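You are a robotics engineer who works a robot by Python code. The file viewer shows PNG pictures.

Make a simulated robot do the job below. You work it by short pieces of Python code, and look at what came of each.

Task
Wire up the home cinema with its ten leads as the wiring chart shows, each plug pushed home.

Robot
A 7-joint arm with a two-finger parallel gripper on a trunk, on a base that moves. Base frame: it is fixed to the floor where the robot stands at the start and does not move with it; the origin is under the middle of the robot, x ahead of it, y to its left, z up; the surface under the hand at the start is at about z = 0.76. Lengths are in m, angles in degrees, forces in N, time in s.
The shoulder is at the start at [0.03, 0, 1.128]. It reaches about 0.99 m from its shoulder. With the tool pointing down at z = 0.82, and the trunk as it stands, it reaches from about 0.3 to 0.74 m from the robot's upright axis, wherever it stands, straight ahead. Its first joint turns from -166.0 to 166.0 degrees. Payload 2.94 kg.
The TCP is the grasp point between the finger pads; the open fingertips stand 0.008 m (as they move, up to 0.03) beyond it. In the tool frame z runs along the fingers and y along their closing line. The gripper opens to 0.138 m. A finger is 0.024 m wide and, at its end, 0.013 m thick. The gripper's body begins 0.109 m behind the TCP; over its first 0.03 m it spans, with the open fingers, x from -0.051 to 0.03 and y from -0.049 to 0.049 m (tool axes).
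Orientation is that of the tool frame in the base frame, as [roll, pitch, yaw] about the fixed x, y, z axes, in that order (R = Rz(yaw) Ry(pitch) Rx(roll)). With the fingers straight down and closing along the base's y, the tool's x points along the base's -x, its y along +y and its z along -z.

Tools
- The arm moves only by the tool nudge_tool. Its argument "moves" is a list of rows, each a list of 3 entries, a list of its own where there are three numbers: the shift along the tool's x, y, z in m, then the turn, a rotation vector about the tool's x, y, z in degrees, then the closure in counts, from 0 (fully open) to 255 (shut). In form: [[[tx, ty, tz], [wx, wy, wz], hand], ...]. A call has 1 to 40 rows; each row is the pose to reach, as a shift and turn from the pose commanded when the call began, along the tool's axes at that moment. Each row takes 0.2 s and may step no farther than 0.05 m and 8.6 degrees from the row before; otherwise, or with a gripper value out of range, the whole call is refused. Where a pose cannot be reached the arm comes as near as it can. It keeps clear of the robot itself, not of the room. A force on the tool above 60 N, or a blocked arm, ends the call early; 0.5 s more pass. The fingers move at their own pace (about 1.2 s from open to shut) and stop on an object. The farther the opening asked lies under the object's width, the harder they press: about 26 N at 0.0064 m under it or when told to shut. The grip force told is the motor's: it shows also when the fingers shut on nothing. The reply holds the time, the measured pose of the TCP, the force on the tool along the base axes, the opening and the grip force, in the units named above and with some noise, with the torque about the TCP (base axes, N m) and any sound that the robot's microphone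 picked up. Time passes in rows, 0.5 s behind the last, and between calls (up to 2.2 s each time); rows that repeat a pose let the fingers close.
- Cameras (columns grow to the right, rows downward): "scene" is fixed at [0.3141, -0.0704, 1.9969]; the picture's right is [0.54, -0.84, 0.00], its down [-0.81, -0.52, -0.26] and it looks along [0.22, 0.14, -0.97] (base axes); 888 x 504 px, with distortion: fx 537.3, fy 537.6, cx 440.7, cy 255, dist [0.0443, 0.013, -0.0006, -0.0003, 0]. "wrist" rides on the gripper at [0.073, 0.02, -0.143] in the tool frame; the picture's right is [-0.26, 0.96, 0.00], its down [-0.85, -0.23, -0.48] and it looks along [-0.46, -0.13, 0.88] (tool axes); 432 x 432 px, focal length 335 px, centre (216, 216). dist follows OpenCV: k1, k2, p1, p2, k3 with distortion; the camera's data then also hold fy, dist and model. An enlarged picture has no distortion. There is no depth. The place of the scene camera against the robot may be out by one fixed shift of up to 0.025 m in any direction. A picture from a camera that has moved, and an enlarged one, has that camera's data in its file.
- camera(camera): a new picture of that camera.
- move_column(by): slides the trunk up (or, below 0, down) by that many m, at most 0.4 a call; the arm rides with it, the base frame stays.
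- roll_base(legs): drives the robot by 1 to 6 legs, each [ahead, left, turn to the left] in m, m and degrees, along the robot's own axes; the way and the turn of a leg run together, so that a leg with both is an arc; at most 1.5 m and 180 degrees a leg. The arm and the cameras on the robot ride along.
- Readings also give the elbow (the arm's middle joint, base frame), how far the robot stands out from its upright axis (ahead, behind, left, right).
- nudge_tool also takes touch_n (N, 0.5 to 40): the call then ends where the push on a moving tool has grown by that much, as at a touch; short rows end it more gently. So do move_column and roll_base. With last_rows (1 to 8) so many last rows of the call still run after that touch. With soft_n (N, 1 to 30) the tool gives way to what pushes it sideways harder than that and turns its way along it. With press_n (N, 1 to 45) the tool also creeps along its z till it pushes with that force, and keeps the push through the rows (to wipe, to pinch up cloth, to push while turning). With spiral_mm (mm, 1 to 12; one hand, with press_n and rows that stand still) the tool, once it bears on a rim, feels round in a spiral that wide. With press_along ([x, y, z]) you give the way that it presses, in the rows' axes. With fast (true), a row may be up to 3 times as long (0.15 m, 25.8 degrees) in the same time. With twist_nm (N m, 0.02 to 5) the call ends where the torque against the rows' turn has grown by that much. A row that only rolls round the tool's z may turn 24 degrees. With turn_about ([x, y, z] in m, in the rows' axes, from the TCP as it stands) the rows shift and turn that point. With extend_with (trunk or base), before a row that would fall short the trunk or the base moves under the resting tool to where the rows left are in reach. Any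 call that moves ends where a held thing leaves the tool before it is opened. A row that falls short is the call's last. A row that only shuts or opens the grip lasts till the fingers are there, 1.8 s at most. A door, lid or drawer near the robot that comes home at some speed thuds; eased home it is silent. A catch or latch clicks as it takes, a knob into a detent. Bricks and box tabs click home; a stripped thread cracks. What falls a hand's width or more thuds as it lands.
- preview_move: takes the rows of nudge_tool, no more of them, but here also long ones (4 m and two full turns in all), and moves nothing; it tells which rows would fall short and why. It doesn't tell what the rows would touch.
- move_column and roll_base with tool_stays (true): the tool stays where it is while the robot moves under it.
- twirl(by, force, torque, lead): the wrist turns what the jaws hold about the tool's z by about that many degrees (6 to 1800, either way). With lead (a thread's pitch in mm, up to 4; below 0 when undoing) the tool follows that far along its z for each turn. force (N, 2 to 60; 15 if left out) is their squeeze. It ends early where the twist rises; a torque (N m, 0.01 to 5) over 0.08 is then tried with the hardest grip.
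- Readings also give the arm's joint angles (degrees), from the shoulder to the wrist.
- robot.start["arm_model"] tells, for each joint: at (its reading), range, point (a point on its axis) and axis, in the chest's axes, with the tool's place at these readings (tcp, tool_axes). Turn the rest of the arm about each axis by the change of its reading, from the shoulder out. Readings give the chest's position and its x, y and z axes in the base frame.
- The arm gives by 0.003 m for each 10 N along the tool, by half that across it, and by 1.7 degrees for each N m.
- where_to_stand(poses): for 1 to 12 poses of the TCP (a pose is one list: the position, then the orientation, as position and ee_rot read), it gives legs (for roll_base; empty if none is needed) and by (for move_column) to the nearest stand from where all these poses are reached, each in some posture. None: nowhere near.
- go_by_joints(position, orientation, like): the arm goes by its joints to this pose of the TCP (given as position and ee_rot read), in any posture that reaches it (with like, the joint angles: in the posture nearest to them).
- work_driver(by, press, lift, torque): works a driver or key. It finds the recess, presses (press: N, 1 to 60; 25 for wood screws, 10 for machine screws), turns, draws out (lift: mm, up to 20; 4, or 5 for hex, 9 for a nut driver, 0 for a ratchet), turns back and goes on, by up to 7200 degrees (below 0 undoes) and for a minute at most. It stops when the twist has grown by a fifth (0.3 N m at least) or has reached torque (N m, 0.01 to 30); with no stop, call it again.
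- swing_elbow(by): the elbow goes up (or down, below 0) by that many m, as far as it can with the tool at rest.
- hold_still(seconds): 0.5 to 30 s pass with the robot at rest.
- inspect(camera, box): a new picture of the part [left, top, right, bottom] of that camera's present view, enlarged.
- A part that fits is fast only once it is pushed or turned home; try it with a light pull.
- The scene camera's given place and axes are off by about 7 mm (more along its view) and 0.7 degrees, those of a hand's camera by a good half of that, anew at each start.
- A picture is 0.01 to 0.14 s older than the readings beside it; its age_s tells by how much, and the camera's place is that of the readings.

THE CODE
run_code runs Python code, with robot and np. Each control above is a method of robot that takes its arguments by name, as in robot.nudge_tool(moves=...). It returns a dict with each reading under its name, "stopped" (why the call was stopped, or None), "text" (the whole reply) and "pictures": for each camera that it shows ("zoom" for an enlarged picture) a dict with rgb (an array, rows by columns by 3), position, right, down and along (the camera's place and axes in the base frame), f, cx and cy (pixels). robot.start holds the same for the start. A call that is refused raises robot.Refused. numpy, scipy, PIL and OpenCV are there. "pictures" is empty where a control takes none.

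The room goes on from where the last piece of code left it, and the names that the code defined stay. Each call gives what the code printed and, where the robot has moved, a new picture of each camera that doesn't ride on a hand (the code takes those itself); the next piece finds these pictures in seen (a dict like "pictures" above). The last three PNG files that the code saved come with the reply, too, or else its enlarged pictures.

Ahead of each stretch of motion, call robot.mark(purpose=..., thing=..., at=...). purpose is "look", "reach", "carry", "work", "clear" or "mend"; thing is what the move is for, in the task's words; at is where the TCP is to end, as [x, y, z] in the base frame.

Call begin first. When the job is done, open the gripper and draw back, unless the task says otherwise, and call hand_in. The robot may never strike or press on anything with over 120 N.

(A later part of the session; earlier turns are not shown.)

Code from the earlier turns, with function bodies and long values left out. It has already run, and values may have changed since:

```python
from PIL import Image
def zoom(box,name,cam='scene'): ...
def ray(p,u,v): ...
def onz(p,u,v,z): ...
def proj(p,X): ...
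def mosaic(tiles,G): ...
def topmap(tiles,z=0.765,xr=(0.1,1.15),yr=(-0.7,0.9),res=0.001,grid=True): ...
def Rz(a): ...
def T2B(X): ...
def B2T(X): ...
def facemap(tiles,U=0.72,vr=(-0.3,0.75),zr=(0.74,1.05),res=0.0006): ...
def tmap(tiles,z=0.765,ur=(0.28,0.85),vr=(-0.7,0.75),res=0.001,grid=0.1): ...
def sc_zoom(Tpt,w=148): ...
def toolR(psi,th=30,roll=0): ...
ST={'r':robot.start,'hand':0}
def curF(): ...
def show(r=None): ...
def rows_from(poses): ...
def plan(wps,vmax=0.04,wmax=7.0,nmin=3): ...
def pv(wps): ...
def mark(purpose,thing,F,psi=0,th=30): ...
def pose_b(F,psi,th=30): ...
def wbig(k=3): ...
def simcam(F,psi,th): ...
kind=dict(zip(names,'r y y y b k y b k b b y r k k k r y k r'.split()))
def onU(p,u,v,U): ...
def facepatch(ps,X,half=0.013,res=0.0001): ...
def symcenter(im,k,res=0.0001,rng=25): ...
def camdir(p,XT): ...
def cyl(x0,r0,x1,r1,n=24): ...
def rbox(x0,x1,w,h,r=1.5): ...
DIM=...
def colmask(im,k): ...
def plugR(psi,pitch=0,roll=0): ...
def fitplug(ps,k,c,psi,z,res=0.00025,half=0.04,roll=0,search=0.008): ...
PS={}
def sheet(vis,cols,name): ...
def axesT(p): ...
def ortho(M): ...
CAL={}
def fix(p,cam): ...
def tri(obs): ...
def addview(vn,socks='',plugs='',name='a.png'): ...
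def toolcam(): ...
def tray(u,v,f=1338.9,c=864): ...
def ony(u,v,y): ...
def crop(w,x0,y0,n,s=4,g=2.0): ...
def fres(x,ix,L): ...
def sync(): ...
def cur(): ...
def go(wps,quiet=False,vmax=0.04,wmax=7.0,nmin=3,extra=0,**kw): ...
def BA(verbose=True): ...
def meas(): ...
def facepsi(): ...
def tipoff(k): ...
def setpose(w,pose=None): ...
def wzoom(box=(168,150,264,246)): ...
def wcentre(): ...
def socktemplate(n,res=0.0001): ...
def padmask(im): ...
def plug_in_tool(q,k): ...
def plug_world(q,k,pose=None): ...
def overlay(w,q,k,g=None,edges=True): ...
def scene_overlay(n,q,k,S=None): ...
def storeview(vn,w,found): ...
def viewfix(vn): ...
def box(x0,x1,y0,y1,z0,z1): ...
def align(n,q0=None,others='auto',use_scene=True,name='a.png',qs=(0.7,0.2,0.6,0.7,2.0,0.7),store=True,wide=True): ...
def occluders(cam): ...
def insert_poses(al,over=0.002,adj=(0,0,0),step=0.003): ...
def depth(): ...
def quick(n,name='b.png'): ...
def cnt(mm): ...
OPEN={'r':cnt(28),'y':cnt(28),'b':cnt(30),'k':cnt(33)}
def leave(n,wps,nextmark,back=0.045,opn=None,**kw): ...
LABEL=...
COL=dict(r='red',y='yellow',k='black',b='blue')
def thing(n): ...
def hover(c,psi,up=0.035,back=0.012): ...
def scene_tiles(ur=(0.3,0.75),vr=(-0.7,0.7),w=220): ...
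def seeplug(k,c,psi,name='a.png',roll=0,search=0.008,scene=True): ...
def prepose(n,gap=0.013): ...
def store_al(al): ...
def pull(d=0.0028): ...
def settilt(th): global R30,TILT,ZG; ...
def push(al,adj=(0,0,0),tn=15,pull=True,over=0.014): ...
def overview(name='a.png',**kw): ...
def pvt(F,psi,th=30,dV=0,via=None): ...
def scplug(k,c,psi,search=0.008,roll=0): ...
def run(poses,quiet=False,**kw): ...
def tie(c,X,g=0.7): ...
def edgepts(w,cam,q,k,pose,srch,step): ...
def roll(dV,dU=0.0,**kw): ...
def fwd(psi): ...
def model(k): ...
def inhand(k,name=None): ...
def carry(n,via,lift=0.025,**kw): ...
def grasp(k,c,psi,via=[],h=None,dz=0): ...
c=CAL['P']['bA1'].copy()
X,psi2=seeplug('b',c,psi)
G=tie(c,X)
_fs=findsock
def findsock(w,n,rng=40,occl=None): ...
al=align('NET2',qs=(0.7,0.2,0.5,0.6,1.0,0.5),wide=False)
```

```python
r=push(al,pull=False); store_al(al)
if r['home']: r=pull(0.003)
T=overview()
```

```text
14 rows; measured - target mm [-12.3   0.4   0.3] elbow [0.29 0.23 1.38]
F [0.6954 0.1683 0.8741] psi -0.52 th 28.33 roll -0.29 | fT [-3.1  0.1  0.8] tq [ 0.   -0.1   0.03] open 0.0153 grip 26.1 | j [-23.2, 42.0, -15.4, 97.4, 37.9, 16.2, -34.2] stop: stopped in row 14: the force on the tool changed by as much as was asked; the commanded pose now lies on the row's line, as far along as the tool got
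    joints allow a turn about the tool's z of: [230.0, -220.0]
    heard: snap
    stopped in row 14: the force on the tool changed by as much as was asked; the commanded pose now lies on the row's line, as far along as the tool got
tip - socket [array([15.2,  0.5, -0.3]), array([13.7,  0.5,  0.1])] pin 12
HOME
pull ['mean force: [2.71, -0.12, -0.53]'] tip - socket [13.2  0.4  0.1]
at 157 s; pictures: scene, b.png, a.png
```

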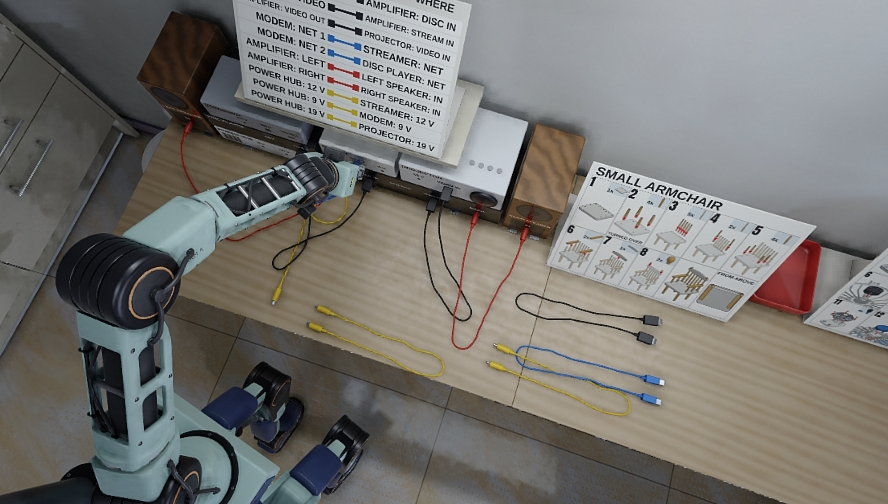

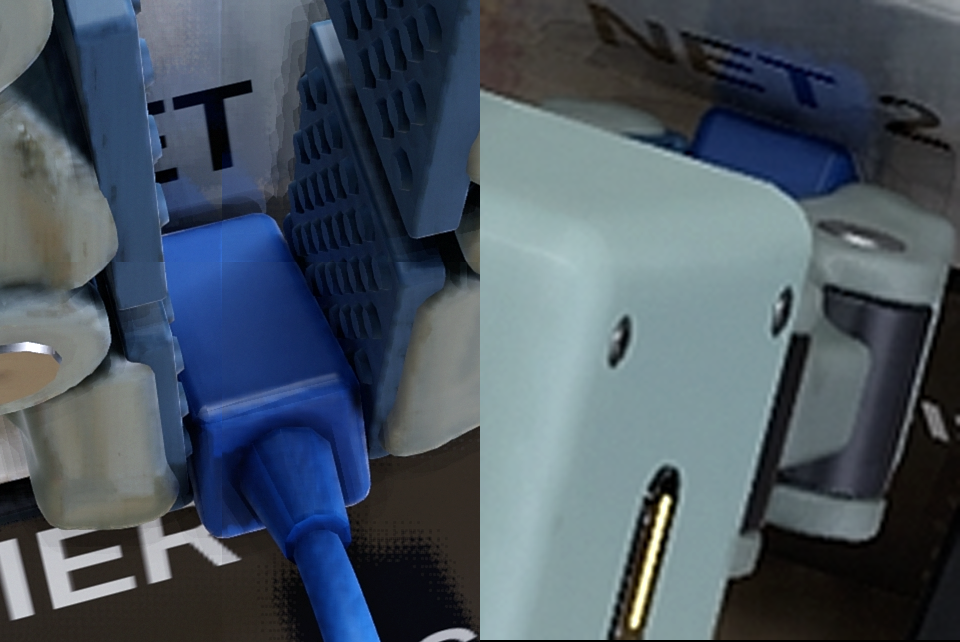

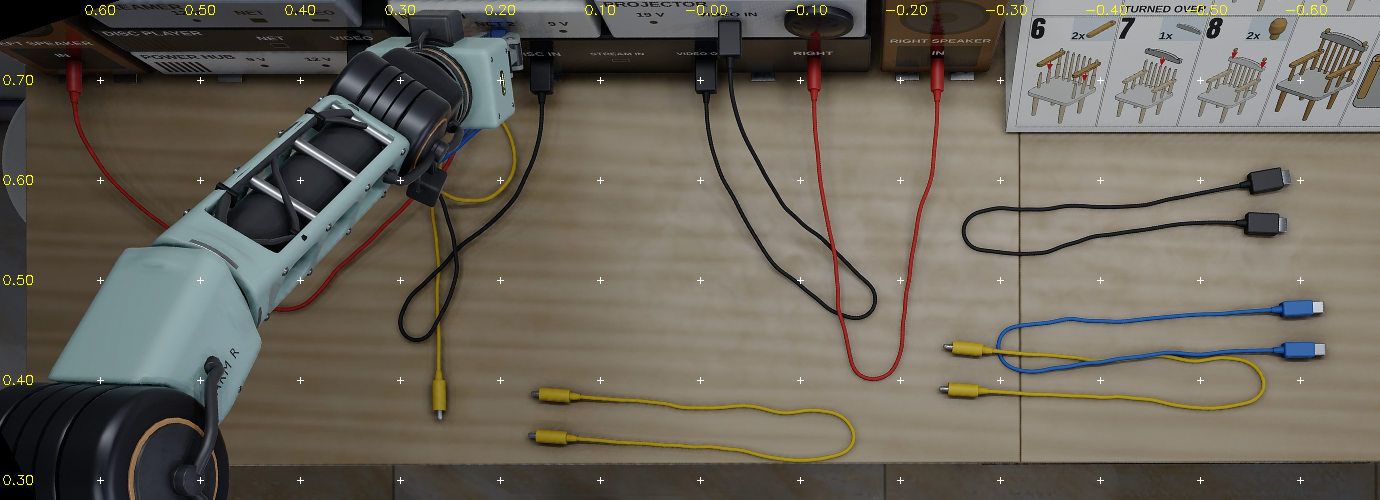

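```python
c,psi=scplug('k',CAL['P']['kC1'],-82)
leave('NET2',[([0.585,0.06,0.945],-20,30,OPEN['k']),([0.57,-0.10,0.945],-45,30,OPEN['k'])],('reach',thing('ASTR'),c,psi),vmax=0.045)
roll(-0.21,-0.004); ST['psi']=-45
go([([0.585,-0.49,0.87],-72,30,OPEN['k']),(hover(c,psi),psi,30,OPEN['k'])])
X,psi2=seeplug('k',c,psi,scene=False)
```

```text
scene sees [ 0.5994 -0.5648  0.7652] -79.3
released: open 0.0297 f [-0.2 -1.4 -0.4]
11 rows; measured - target mm [-1.1 -1.3 -1.6] elbow [0.26 0.21 1.41]
F [ 0.569  -0.1012  0.9436] psi -44.83 th 30.03 roll 0.14 | fT [ 0.3  0.2 -0.1] tq [-0.05 -0.02 -0.01] open 0.0336 grip 0.0 | j [-23.5, 35.3, -42.7, 107.2, 38.2, 19.9, -10.5] stop: None
    joints allow a turn about the tool's z of: [210.0, -240.0]
base at [ 0.002 -0.001] -0.2
F [ 0.5655 -0.309   0.9443] psi -44.89 th 30.09 roll 0.19 | fT [ 1.   0.  -0.1] tq [-0.04  0.    0.  ] open 0.0336 grip 0.0 | j [-23.6, 35.3, -42.7, 107.3, 38.2, 19.8, -10.5] stop: None
10 rows; measured - target mm [ 1.8 -0.1  1. ] elbow [ 0.36 -0.14  1.17]
F [ 0.5987 -0.5531  0.8011] psi -79.24 th 29.90 roll 0.01 | fT [ 0.2 -0.8  0.4] tq [0.01 0.05 0.03] open 0.0336 grip 0.2 | j [2.2, 80.8, -52.8, 49.3, 41.0, 42.9, 31.6] stop: None
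    joints allow a turn about the tool's z of: [150.0, -230.0]
wrist [ 0.598  -0.5658  0.7652] -81.3
at 165 s; pictures: scene, a.png
```

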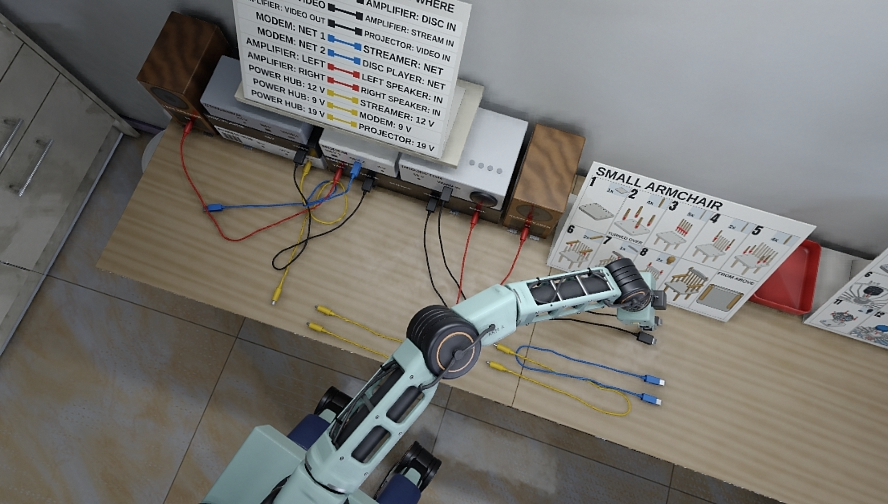

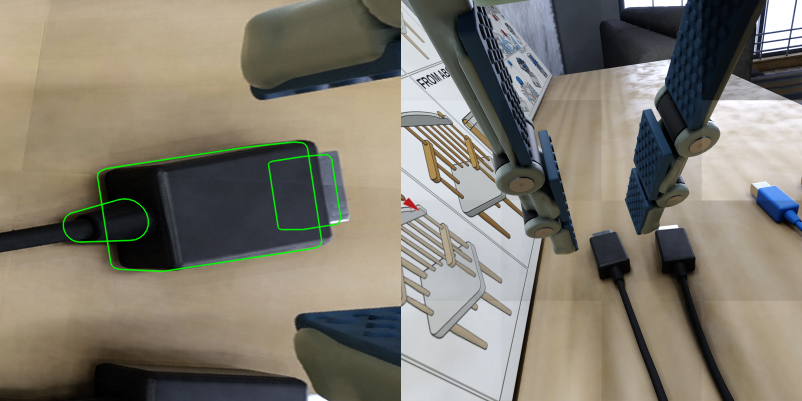

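```python
G=tie(c,X+0.0018*fwd(psi))
if grasp('k',G,-80,h=cnt(29)):
    al=carry('ASTR',[([0.57,-0.46,0.875],-65),([0.545,-0.20,0.945],-35),([0.565,0.035,0.925],-8),([0.635,0.075,0.825],0)],lift=0.04,vmax=0.038)
```

```text
hand corrected by [ 0.8  0.9 -1. ] grasp at [ 0.599  -0.5657  0.7652]
9 rows; measured - target mm [-1.4 -1.5  0.3] elbow [ 0.36 -0.16  1.14]
F [ 0.5983 -0.5664  0.7656] psi -79.92 th 29.99 roll -0.02 | fT [-0.1 -1.3  1.7] tq [ 0.03  0.07 -0.03] open 0.0213 grip 26.0 | j [5.2, 85.6, -52.7, 43.5, 40.6, 42.4, 34.4] stop: None
    mean force: [-0.22, -0.31, 1.45]
    joints allow a turn about the tool's z of: [140.0, -230.0]
grasp ok
in hand q [ 0.4   0.08 -0.05  0.36  0.56 -0.05] score 52.2
25 rows; measured - target mm [-0.7 -1.  -2.4] elbow [0.31 0.07 1.34]
F [0.6687 0.0729 0.7969] psi 0.22 th 30.05 roll -0.01 | fT [-0.3  0.3  0.6] tq [-0.    0.02 -0.01] open 0.0213 grip 26.2 | j [-30.9, 48.6, -8.4, 101.7, 31.4, 0.5, -19.2] stop: None
    joints allow a turn about the tool's z of: [320.0, -350.0]
ASTR [0.  0.3] 0.93/0.74; P19 [-0.3  0.4]
tool shift [ 0.2  0.  -0.4 -0.6  0.1  0.1] q [ 0.26  0.1   0.05  0.12  0.67 -0.02] edges {'wrist': 99, 'scene': 56} scene socket 0.72 [0.  0.1 0.4]
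socket - tip mm [13.67 -0.3   2.31]
at 173 s; pictures: scene, a.png
```

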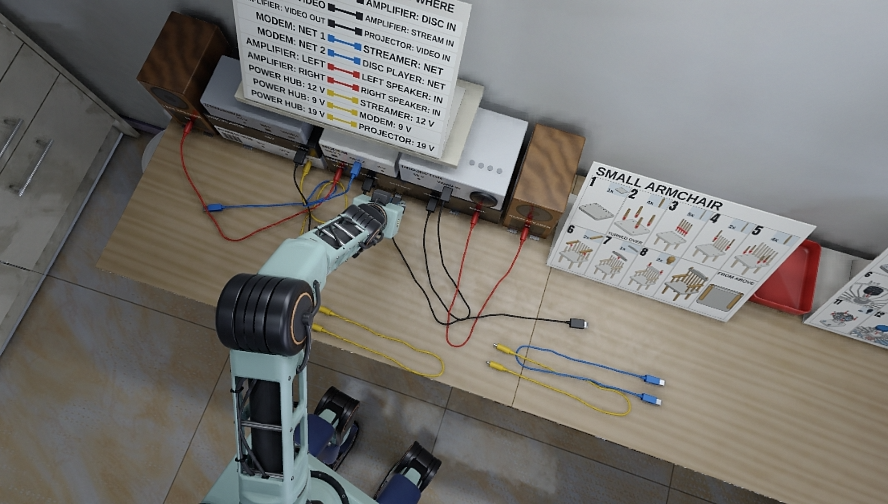

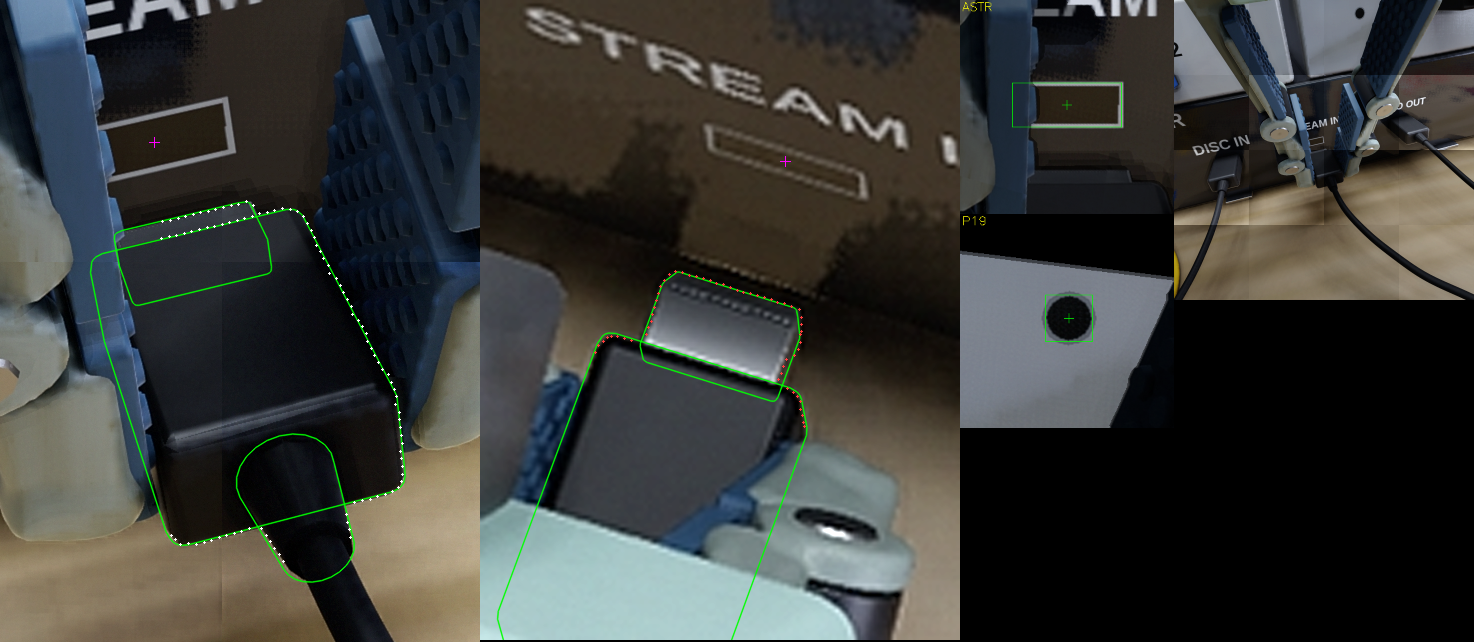

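```python
r=push(al); store_al(al); T=overview()
```

```text
16 rows; measured - target mm [-11.6  -0.3   0.7] elbow [0.32 0.08 1.33]
F [0.6918 0.0725 0.7998] psi -0.09 th 29.25 roll -0.13 | fT [-1.1 -1.4 -1.6] tq [-0.01  0.13 -0.01] open 0.0213 grip 25.9 | j [-33.1, 50.9, -12.4, 95.9, 31.6, 5.9, -17.5] stop: None
    joints allow a turn about the tool's z of: [230.0, -250.0]
    a touch in row 13; it went on from row 14
    heard: snap
tip - socket [array([ 9.2, -0.3,  0.7]), array([ 9.2, -0.3,  0.7])] pin 9
HOME
at 177 s; pictures: scene, b.png, a.png
```

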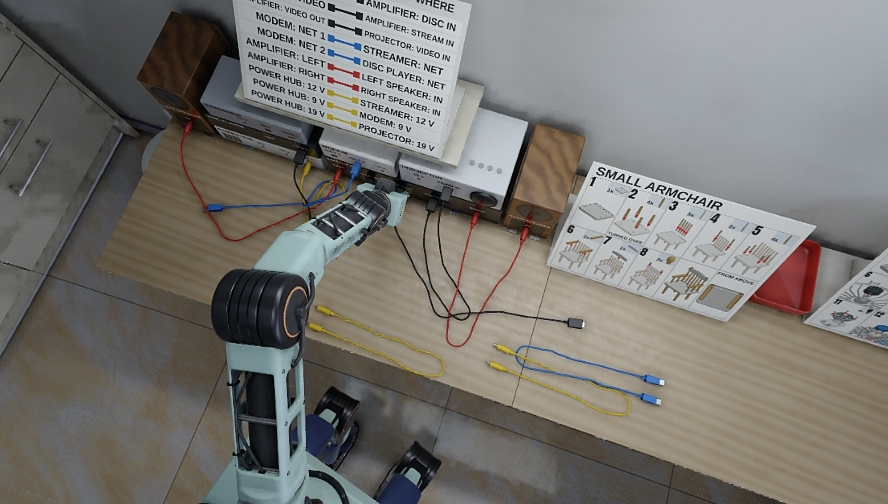

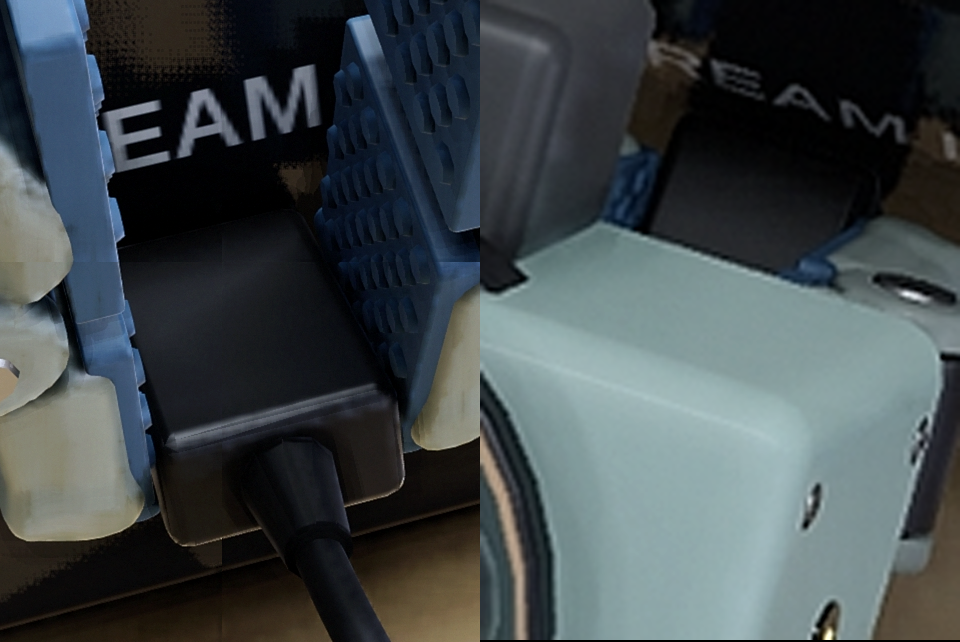

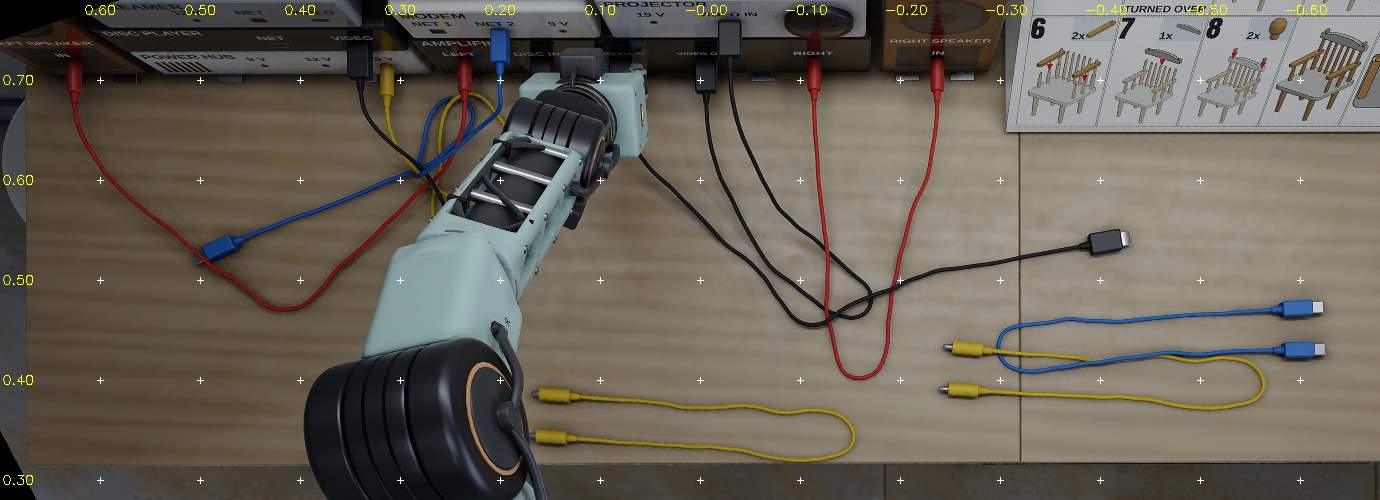

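```python
c=CAL['P']['yA1'].copy(); print(c,PS['yA1'][1]); ST['psi']=0; F,p0,t0,_=curF()
for psi in(-179,-170):
    pv([(F+[-0.028,0,0.04],p0,30,203),([0.50,0.17,0.89],-80,30,203),(hover(c,psi),psi,30,203),(c,psi,30,203)])
```

```text
[0.38532368 0.26202688 0.76592298] 181.11663677226323
31 every row is in reach
30 every row is in reach
at 177 s; pictures: scene
```

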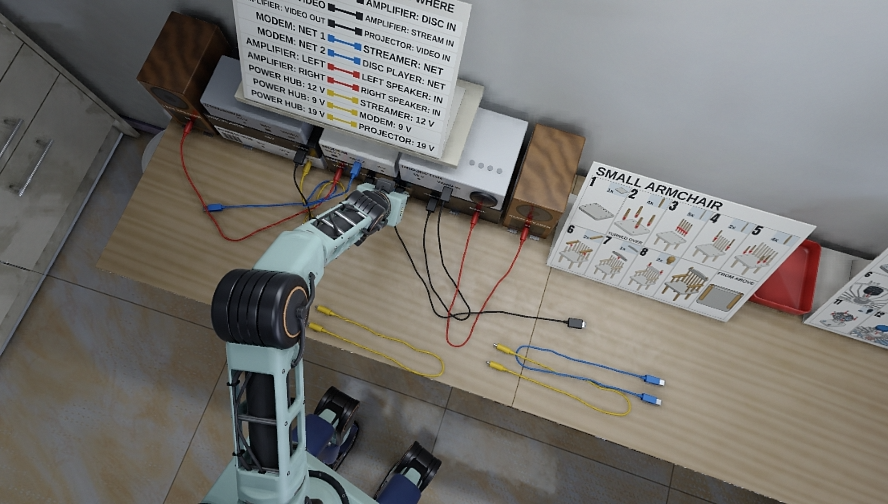

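```python
psi=-173
leave('ASTR',[([0.50,0.17,0.89],-80,30,OPEN['y']),(hover(c,psi),psi,30,OPEN['y'])],('reach',thing('P19'),c,psi),opn=cnt(32),wmax=8)
X,psi2=seeplug('y',c,-179,scene=False)
```

```text
released: open 0.032 f [ 0.2 -0.3 -0.3]
26 rows; measured - target mm [ 1.3 -0.3  0. ] elbow [0.22 0.3  1.17]
F [0.3984 0.2632 0.801 ] psi -172.99 th 30.03 roll 0.00 | fT [-1.1 -0.3  0.9] tq [ 0.02  0.01 -0.03] open 0.0288 grip 0.0 | j [-78.6, 81.2, -67.2, 76.5, 67.9, 99.4, 165.5] stop: None
    joints allow a turn about the tool's z of: [10.0, -360.0]
wrist [0.3843 0.261  0.7662] -178.8
at 183 s; pictures: scene, a.png
```

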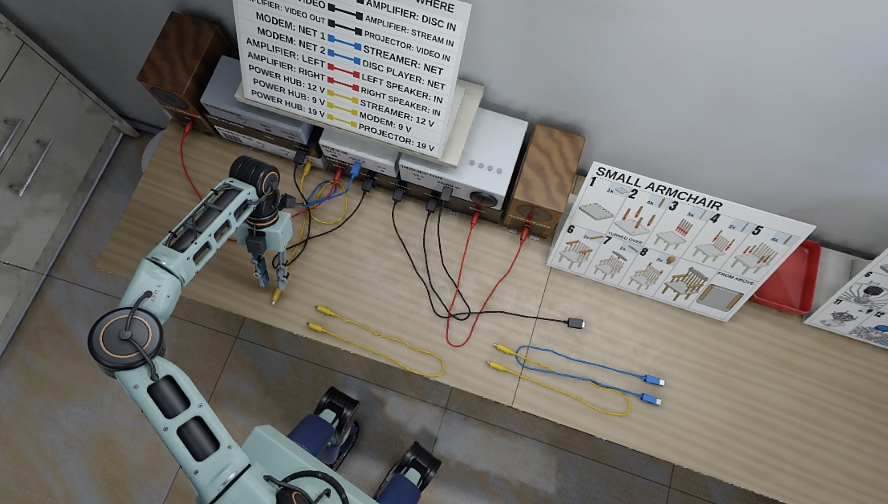

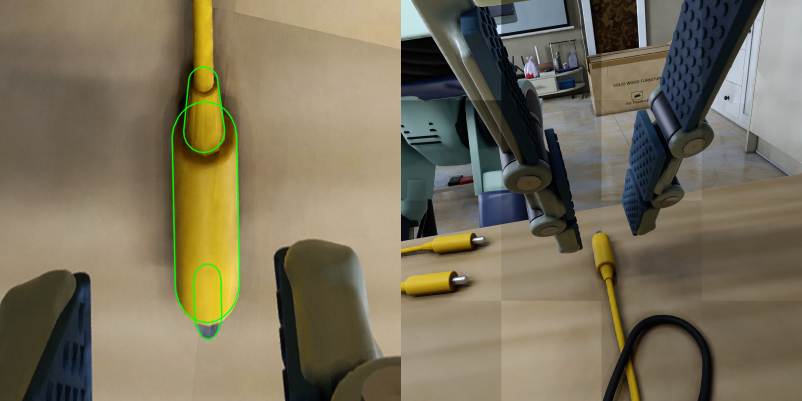

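```python
if grasp('y',[0.3847,0.2612],-174):
    F=curF()[0]; mark('carry',thing('P19'),prepose('P19'))
    go([(F+[0.005,-0.005,0.03],-170,30,255),([0.45,0.14,0.85],-110,30,255),([0.55,0.075,0.885],-45,30,255)],vmax=0.03,wmax=7.5); ST['psi']=-45
Image.fromarray(sc_zoom([0.6,0.2,0.8],w=190)['rgb']).save('a.png')
```

```text
9 rows; measured - target mm [-0.8 -0.4 -0.1] elbow [0.2  0.3  1.15]
F [0.3843 0.261  0.7654] psi -173.94 th 29.96 roll -0.13 | fT [ 0.6 -1.2  0. ] tq [ 0.01 -0.02  0.02] open 0.0132 grip 26.4 | j [-80.0, 84.1, -65.9, 79.3, 71.0, 96.5, 164.6] stop: None
    mean force: [0.15, 0.07, 0.34]
    joints allow a turn about the tool's z of: [10.0, -360.0]
grasp ok
in hand q [-0.02 -0.12  0.49 -2.04 -0.73  0.01] score 35.3
20 rows; measured - target mm [-3.  -0.4  1. ] elbow [0.15 0.27 1.32]
F [0.5475 0.0747 0.8858] psi -45.09 th 30.01 roll -0.06 | fT [-0.3 -0.4 -0.8] tq [-0.02  0.    0.01] open 0.0132 grip 26.2 | j [-88.1, 56.8, -66.1, 111.5, 42.7, 32.4, 36.8] stop: None
    joints allow a turn about the tool's z of: [150.0, -290.0]
at 190 s; pictures: scene, a.png
```

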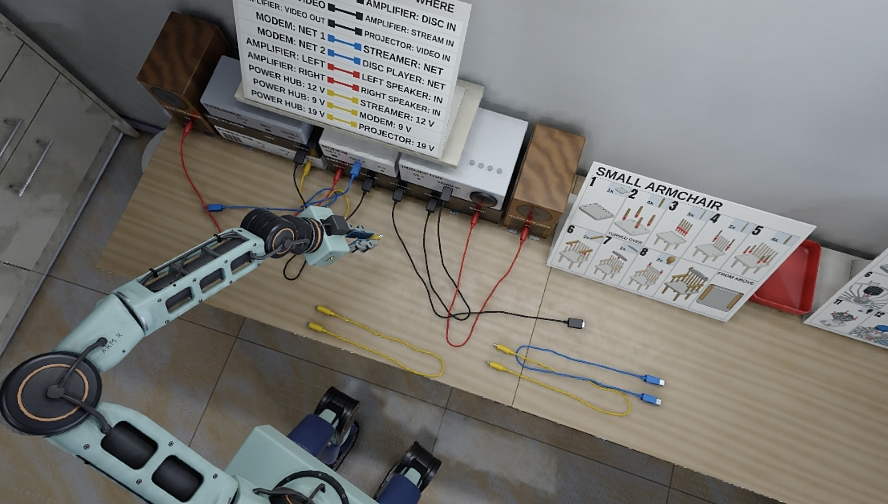

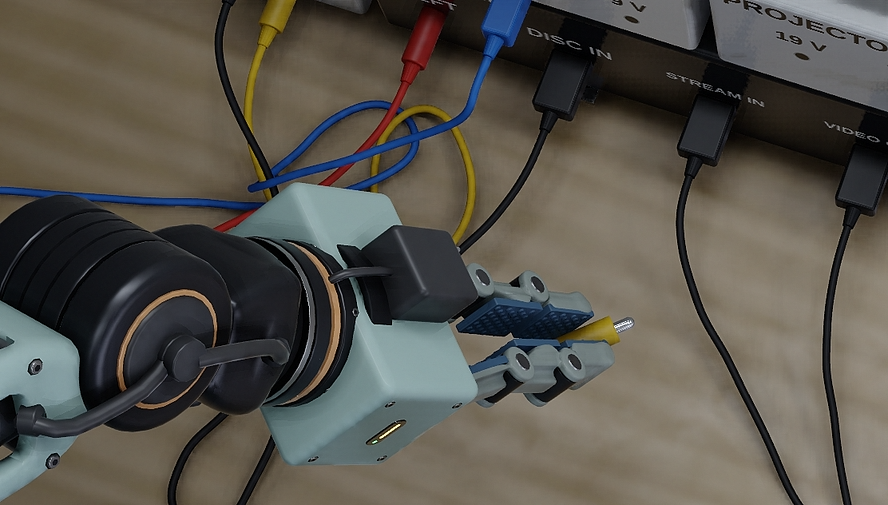

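```python
def carry(n,via,lift=0.025,gap=0.014,**kw):
    pre=prepose(n,gap); mark('carry',thing(n),pre,0,TILT); F,psi,th,_=curF(); psi=ST['psi']
    go([(F+[0,0,lift],psi,th,255)]*(lift>0)+[(v[0],v[1],TILT,255) for v in via]+[(pre,facepsi(),TILT,255)],**kw); ST['psi']=0
    return align(n,qs=(0.7,0.2,0.5,1.2 if kind[n] in'ry' else 0.6,1.0,0.5),wide=False)
al=carry('P19',[([0.625,0.032,0.893],-10)],lift=0,vmax=0.025)
```

```text
9 rows; measured - target mm [ 2.4  0.5 -0. ] elbow [0.27 0.05 1.4 ]
F [0.6707 0.0262 0.8936] psi 0.25 th 30.02 roll 0.07 | fT [ 1.4  0.2 -0.1] tq [0.02 0.   0.01] open 0.0132 grip 25.9 | j [-32.3, 37.5, -17.2, 103.5, 36.6, 12.3, -27.6] stop: None
    joints allow a turn about the tool's z of: [230.0, -230.0]
P19 [0. 1.] 0.97/0.39; M9 [0.2 0.9]
tool shift [ 0.4 -0.  -1.2  0.1  0.1 -0.1] q [-0.16 -0.1   0.25 -1.79 -0.35  0.02] edges {'wrist': 54, 'scene': 41} scene socket 0.97 [0.  0.1 0.2]
socket - tip mm [12.05 -0.54  1.6 ]
at 192 s; pictures: scene, a.png
```

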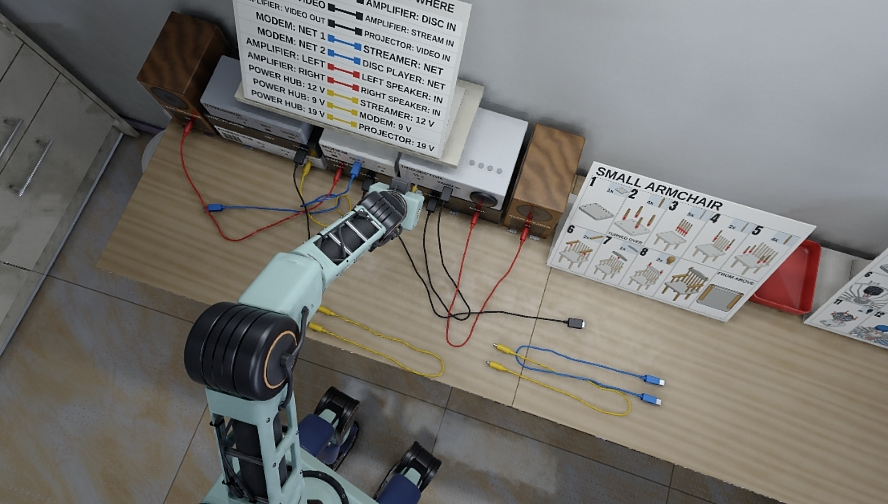

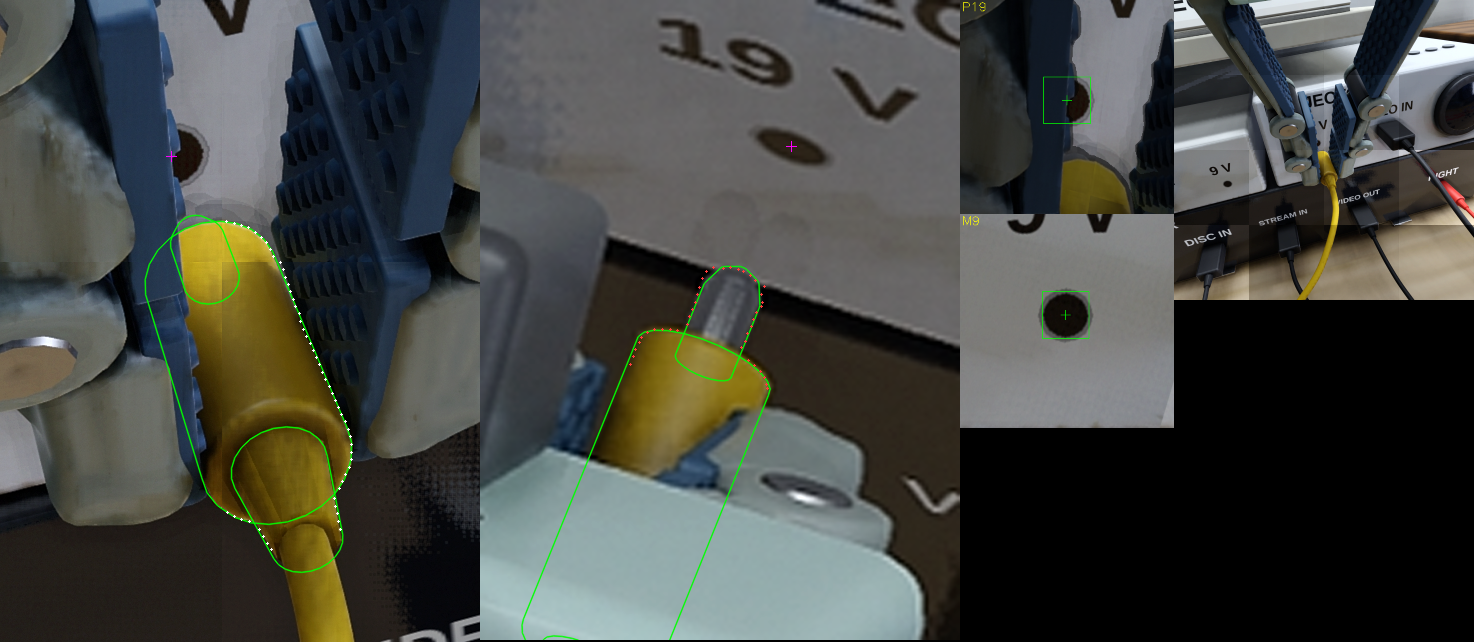

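```python
def push(al,adj=(0,0,0),tn=15,pull=True,over=0.014):
    n=al['n']; poses=insert_poses(al,over=over,adj=adj); ax=ST['ins']['ax']; F,R,_=poses[-1]
    mark('work','%s lead, plug into %s'%(COL[kind[n]],LABEL[n]),F-ax*over,0,TILT); kw={}
    if pull: poses+=[(F-ax*d,R,255) for d in(0.0014,0.0026,0.0026)]; kw=dict(last_rows=3)
    r=run(poses,touch_n=tn,**kw); d=depth(); print('tip - socket',d,'pin',DIM[kind[n]]['pin']); quick(n)
    r['home']=('snap' in r['text']) and abs(d[1][0]-DIM[kind[n]]['pin'])<2.5; print('HOME' if r['home'] else 'NOT HOME?'); return r
r=push(al,tn=14); store_al(al)
if r['home']:
    c,psi=scplug('y',CAL['P']['yC1'],84)
    leave('P19',[([0.53,-0.13,0.92],45,30,OPEN['y']),(hover(c,psi),psi,30,OPEN['y'])],('reach',thing('M9'),c,psi),wmax=8,vmax=0.045)
    X,psi2=seeplug('y',c,psi,scene=False)
    Image.fromarray(sc_zoom([0.6,0.2,0.8],w=220)['rgb']).save('b.png')
```

```text
16 rows; measured - target mm [-12.    0.    1.3] elbow [0.28 0.05 1.38]
F [0.6933 0.0256 0.8965] psi 1.81 th 30.17 roll 0.00 | fT [-1.5 -1.2 -2.6] tq [-0.01  0.11 -0.04] open 0.0132 grip 25.9 | j [-31.4, 39.9, -17.8, 98.9, 38.0, 15.1, -30.3] stop: None
    joints allow a turn about the tool's z of: [230.0, -230.0]
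    a touch in row 13; it went on from row 14
    heard: snap
tip - socket [array([10.2,  0.6,  2.5]), array([9.4, 0. , 1.2])] pin 10
HOME
scene sees [ 0.4316 -0.2672  0.7662] 84.4
released: open 0.0281 f [-0.6  0.7  1. ]
14 rows; measured - target mm [ 0.4 -2.5  1.1] elbow [ 0.23 -0.26  1.3 ]
F [ 0.4309 -0.2814  0.8023] psi 84.41 th 29.98 roll 0.05 | fT [-0.5 -0.6 -0.2] tq [0.01 0.06 0.  ] open 0.0281 grip 0.1 | j [37.3, 55.6, 7.1, 83.6, 18.2, 62.7, -142.7] stop: None
    joints allow a turn about the tool's z of: [340.0, -80.0]
wrist [ 0.4313 -0.2671  0.7662] 84.4
at 200 s; pictures: scene, a.png, b.png
```

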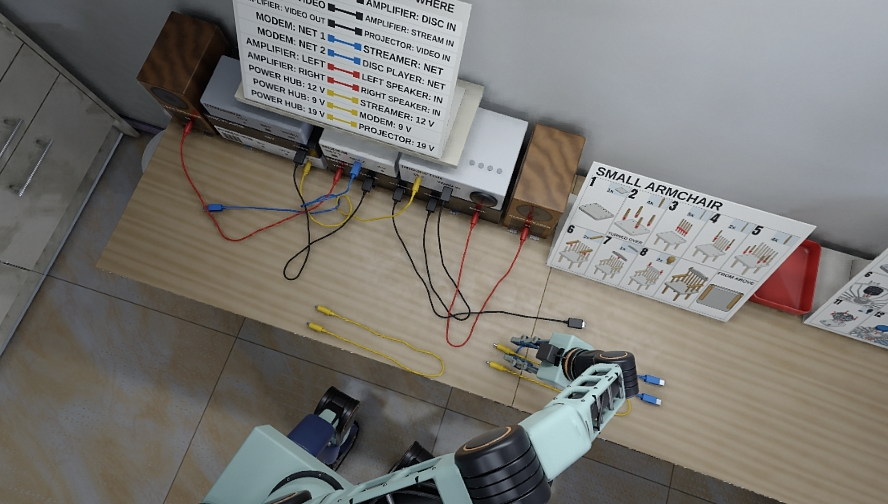

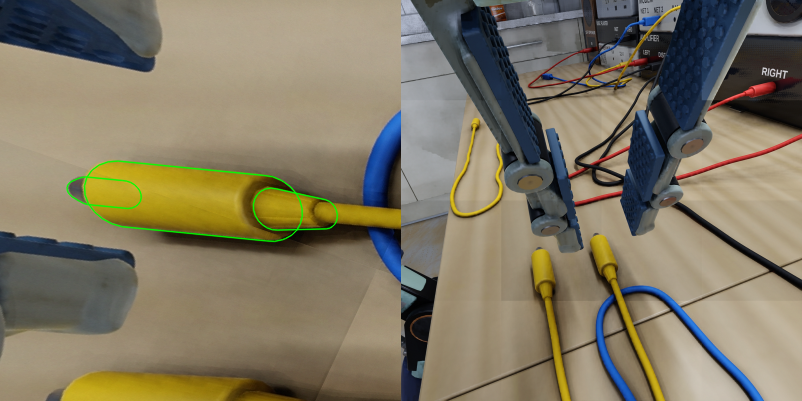

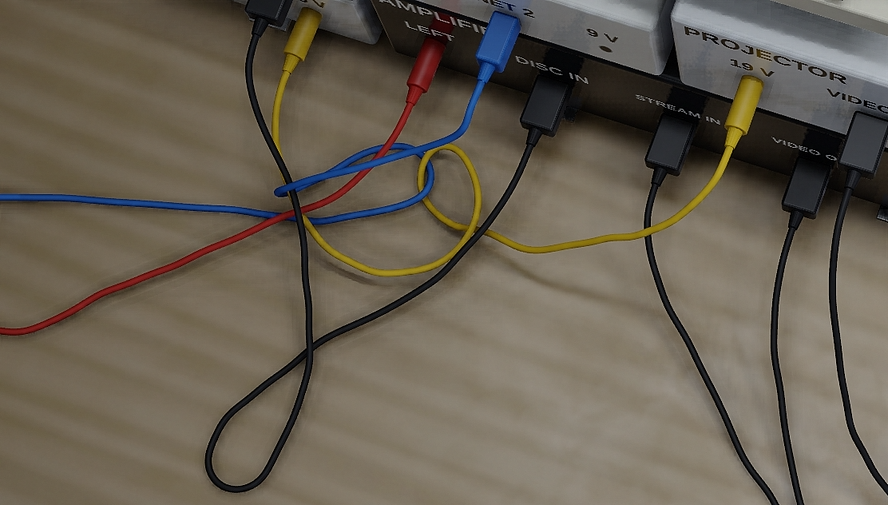

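```python
G=tie(c,X)
if grasp('y',G,84.4):
    al=carry('M9',[([0.44,-0.19,0.83],78),([0.50,-0.02,0.925],45),([0.60,0.10,0.91],10)],lift=0.015,vmax=0.032)
```

```text
hand corrected by [ 0.2 -0.1 -0. ] grasp at [ 0.4315 -0.2672  0.7662]
9 rows; measured - target mm [-1.7  1.8 -0.4] elbow [ 0.24 -0.26  1.29]
F [ 0.4306 -0.2662  0.7653] psi 84.43 th 29.97 roll -0.01 | fT [-0.5 -1.   1.7] tq [-0.02 -0.   -0.01] open 0.0126 grip 26.0 | j [36.1, 58.7, 6.6, 85.3, 19.6, 57.9, -144.4] stop: None
    mean force: [-0.24, -1.07, 3.26]
    joints allow a turn about the tool's z of: [340.0, -80.0]
grasp ok
in hand q [-0.66 -0.04  0.7   0.39 -0.07 -0.  ] score 41.6
20 rows; measured - target mm [-0.6  1.6 -2. ] elbow [0.26 0.13 1.37]
F [0.6688 0.1132 0.8715] psi 0.31 th 30.14 roll 0.17 | fT [-0.6 -0.2 -0.6] tq [-0.04  0.    0.03] open 0.0126 grip 25.8 | j [-49.5, 43.4, -27.9, 101.4, 48.5, 13.2, -26.6] stop: None
    joints allow a turn about the tool's z of: [210.0, -250.0]
M9 [ 0.7 -0.1] 0.95/0.42; NET1 [ 0.8 -0.3]
tool shift [-0.1 -0.7  0.2  0.4  0.  -0.6] q [-1.09  0.03  0.83  0.77 -0.24  0.01] edges {'wrist': 54, 'scene': 37} scene socket 0.97 [ 0.   0.1 -0.1]
socket - tip mm [15.12 -2.27  1.62]
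at 208 s; pictures: scene, a.png
```

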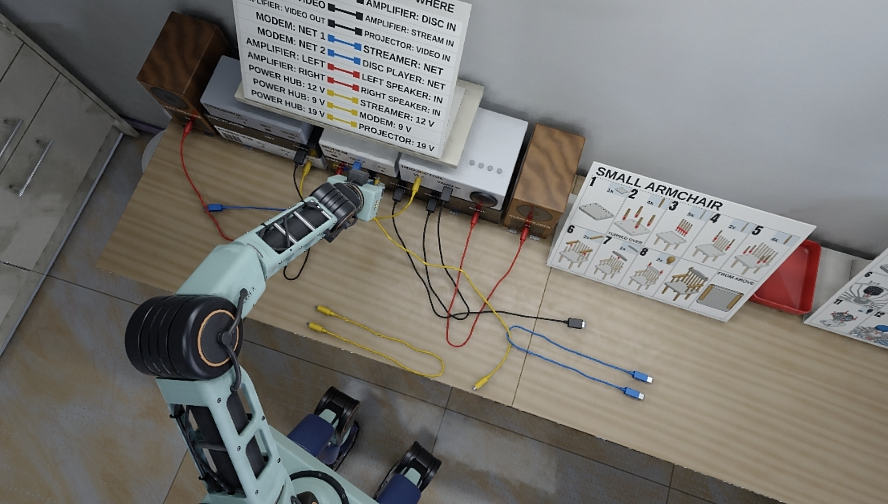

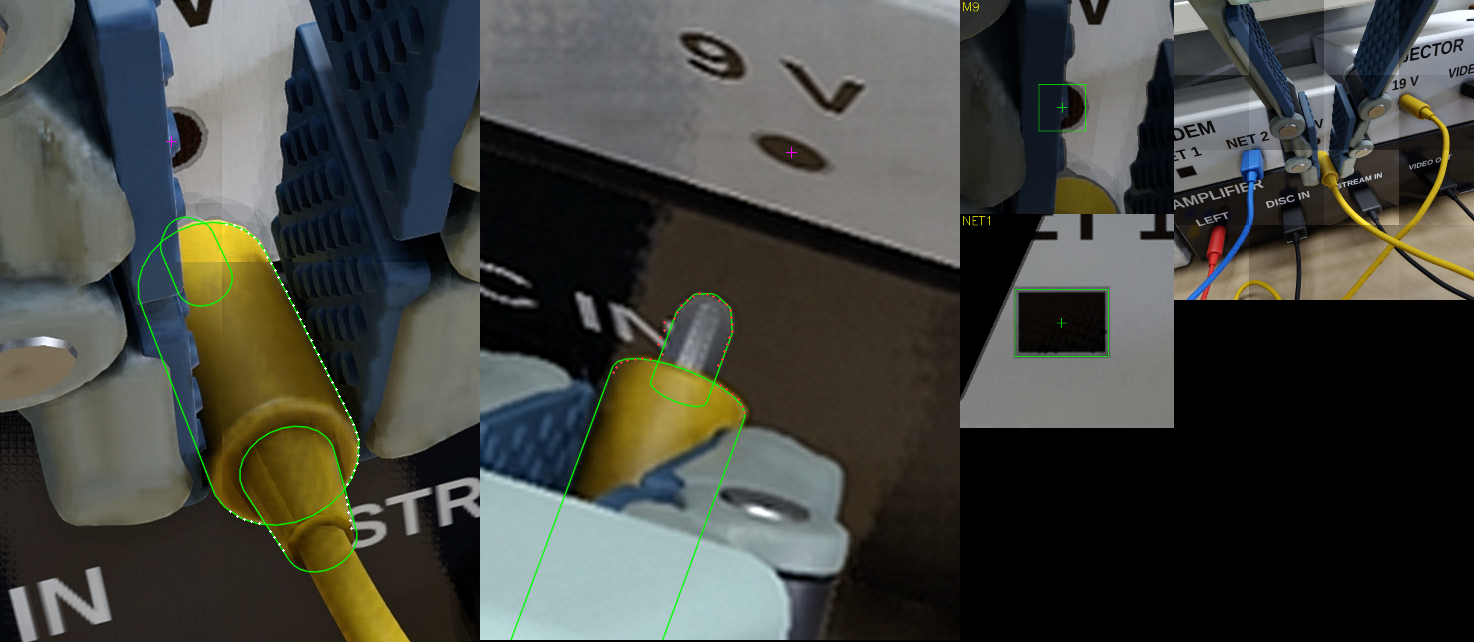

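```python
r=push(al,tn=14); store_al(al)
T=scene_tiles(ur=(0.28,0.66),vr=(-0.65,0.05),w=160); Image.fromarray(tmap(T,z=0.766,ur=(0.28,0.66),vr=(-0.65,0.05),res=0.0005,grid=0.05)).save('a.png')
```

```text
16 rows; measured - target mm [-11.1  -0.   -0.6] elbow [0.27 0.14 1.35]
F [0.6929 0.111  0.873 ] psi -0.56 th 29.91 roll 0.08 | fT [ 2.4 -0.6 -0.5] tq [-0.01 -0.03  0.02] open 0.0126 grip 26.1 | j [-50.5, 47.1, -31.4, 95.3, 46.9, 17.7, -22.3] stop: None
    joints allow a turn about the tool's z of: [210.0, -240.0]
    a touch in row 12; it went on from row 14
    heard: snap
tip - socket [array([ 9.1,  0.4, -0.5]), array([10.3,  0.1, -0.7])] pin 10
HOME
at 211 s; pictures: scene, b.png, a.png
```

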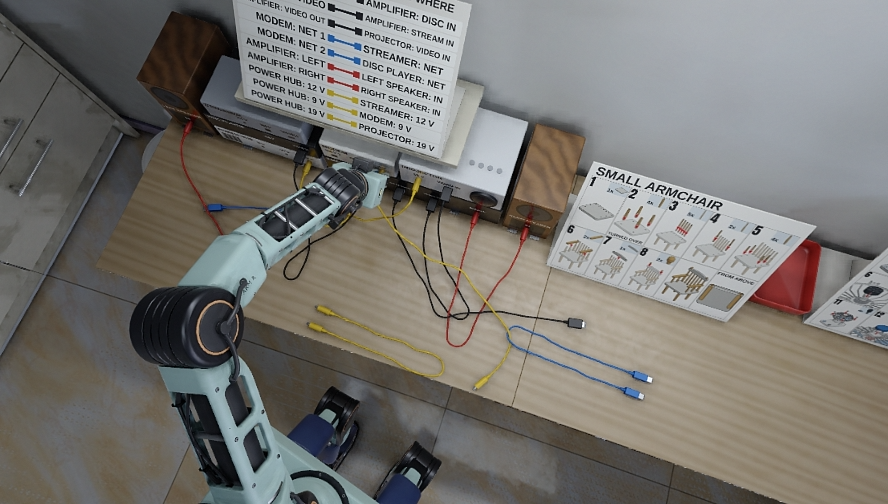

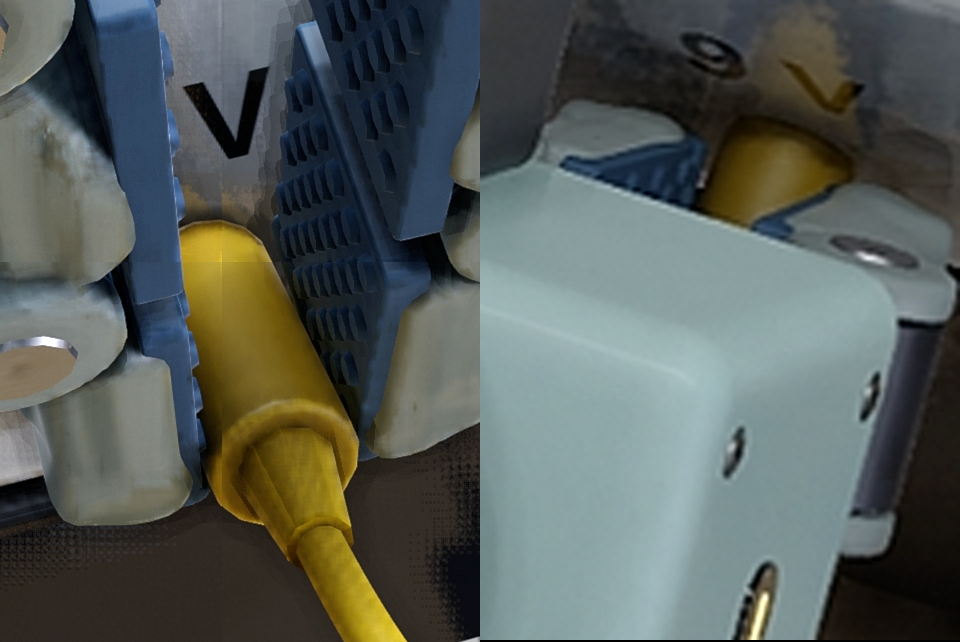

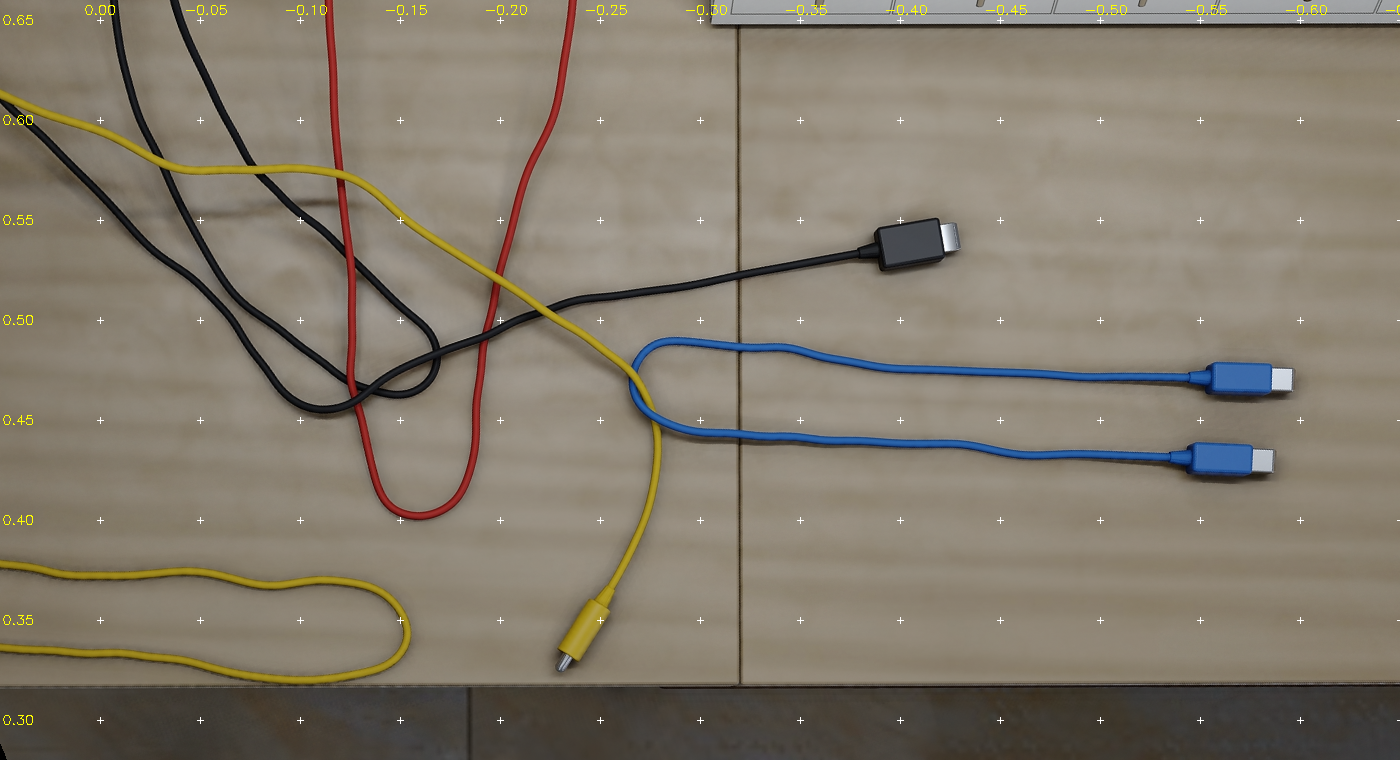

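```python
c,psi=scplug('b',[0.431,-0.561],-92); cb2,pb2=c,psi
cb1,pb1=scplug('b',[0.471,-0.571],-92)
ST['psi']=0; F,p0,t0,_=curF()
def pvw(wps):
    poses,K=plan(wps,vmax=0.048,wmax=8.4); print(len(poses),robot.preview_move(moves=rows_from(poses))['text'][:600])
pvw([(F+[-0.028,0,0.04],p0,30,200),([0.52,-0.1,0.95],90,30,200),([0.43,-0.4,0.9],190,30,200),(hover(c,psi),psi+360,30,200)])
pvw([(F+[-0.028,0,0.04],p0,30,200),([0.58,-0.05,0.95],150,30,200),([0.46,-0.35,0.9],230,30,200),(hover(c,psi),psi+360,30,200)])
print(robot.start['arm_model']['range'])
```

```text
scene sees [ 0.4306 -0.5593  0.7662] -92.3
scene sees [ 0.4707 -0.569   0.7662] -91.5
36 would fall short: row 23 (row 23: joint 6, 7 at its end (1 is at the shoulder); short by 0.015 m and 5.0 degrees; another posture of the arm reaches the last pose; with extend_with the robot looks for a place from which the rows are in reach)
36 every row is in reach
[[-164.0, 164.0], [-84.0, 118.0], [-147.0, 147.0], [2.0, 147.0], [-164.0, 164.0], [-115.0, 115.0], [-172.0, 172.0]]
at 211 s; pictures: scene, 1231_zoom.png, 1232_zoom.png
```

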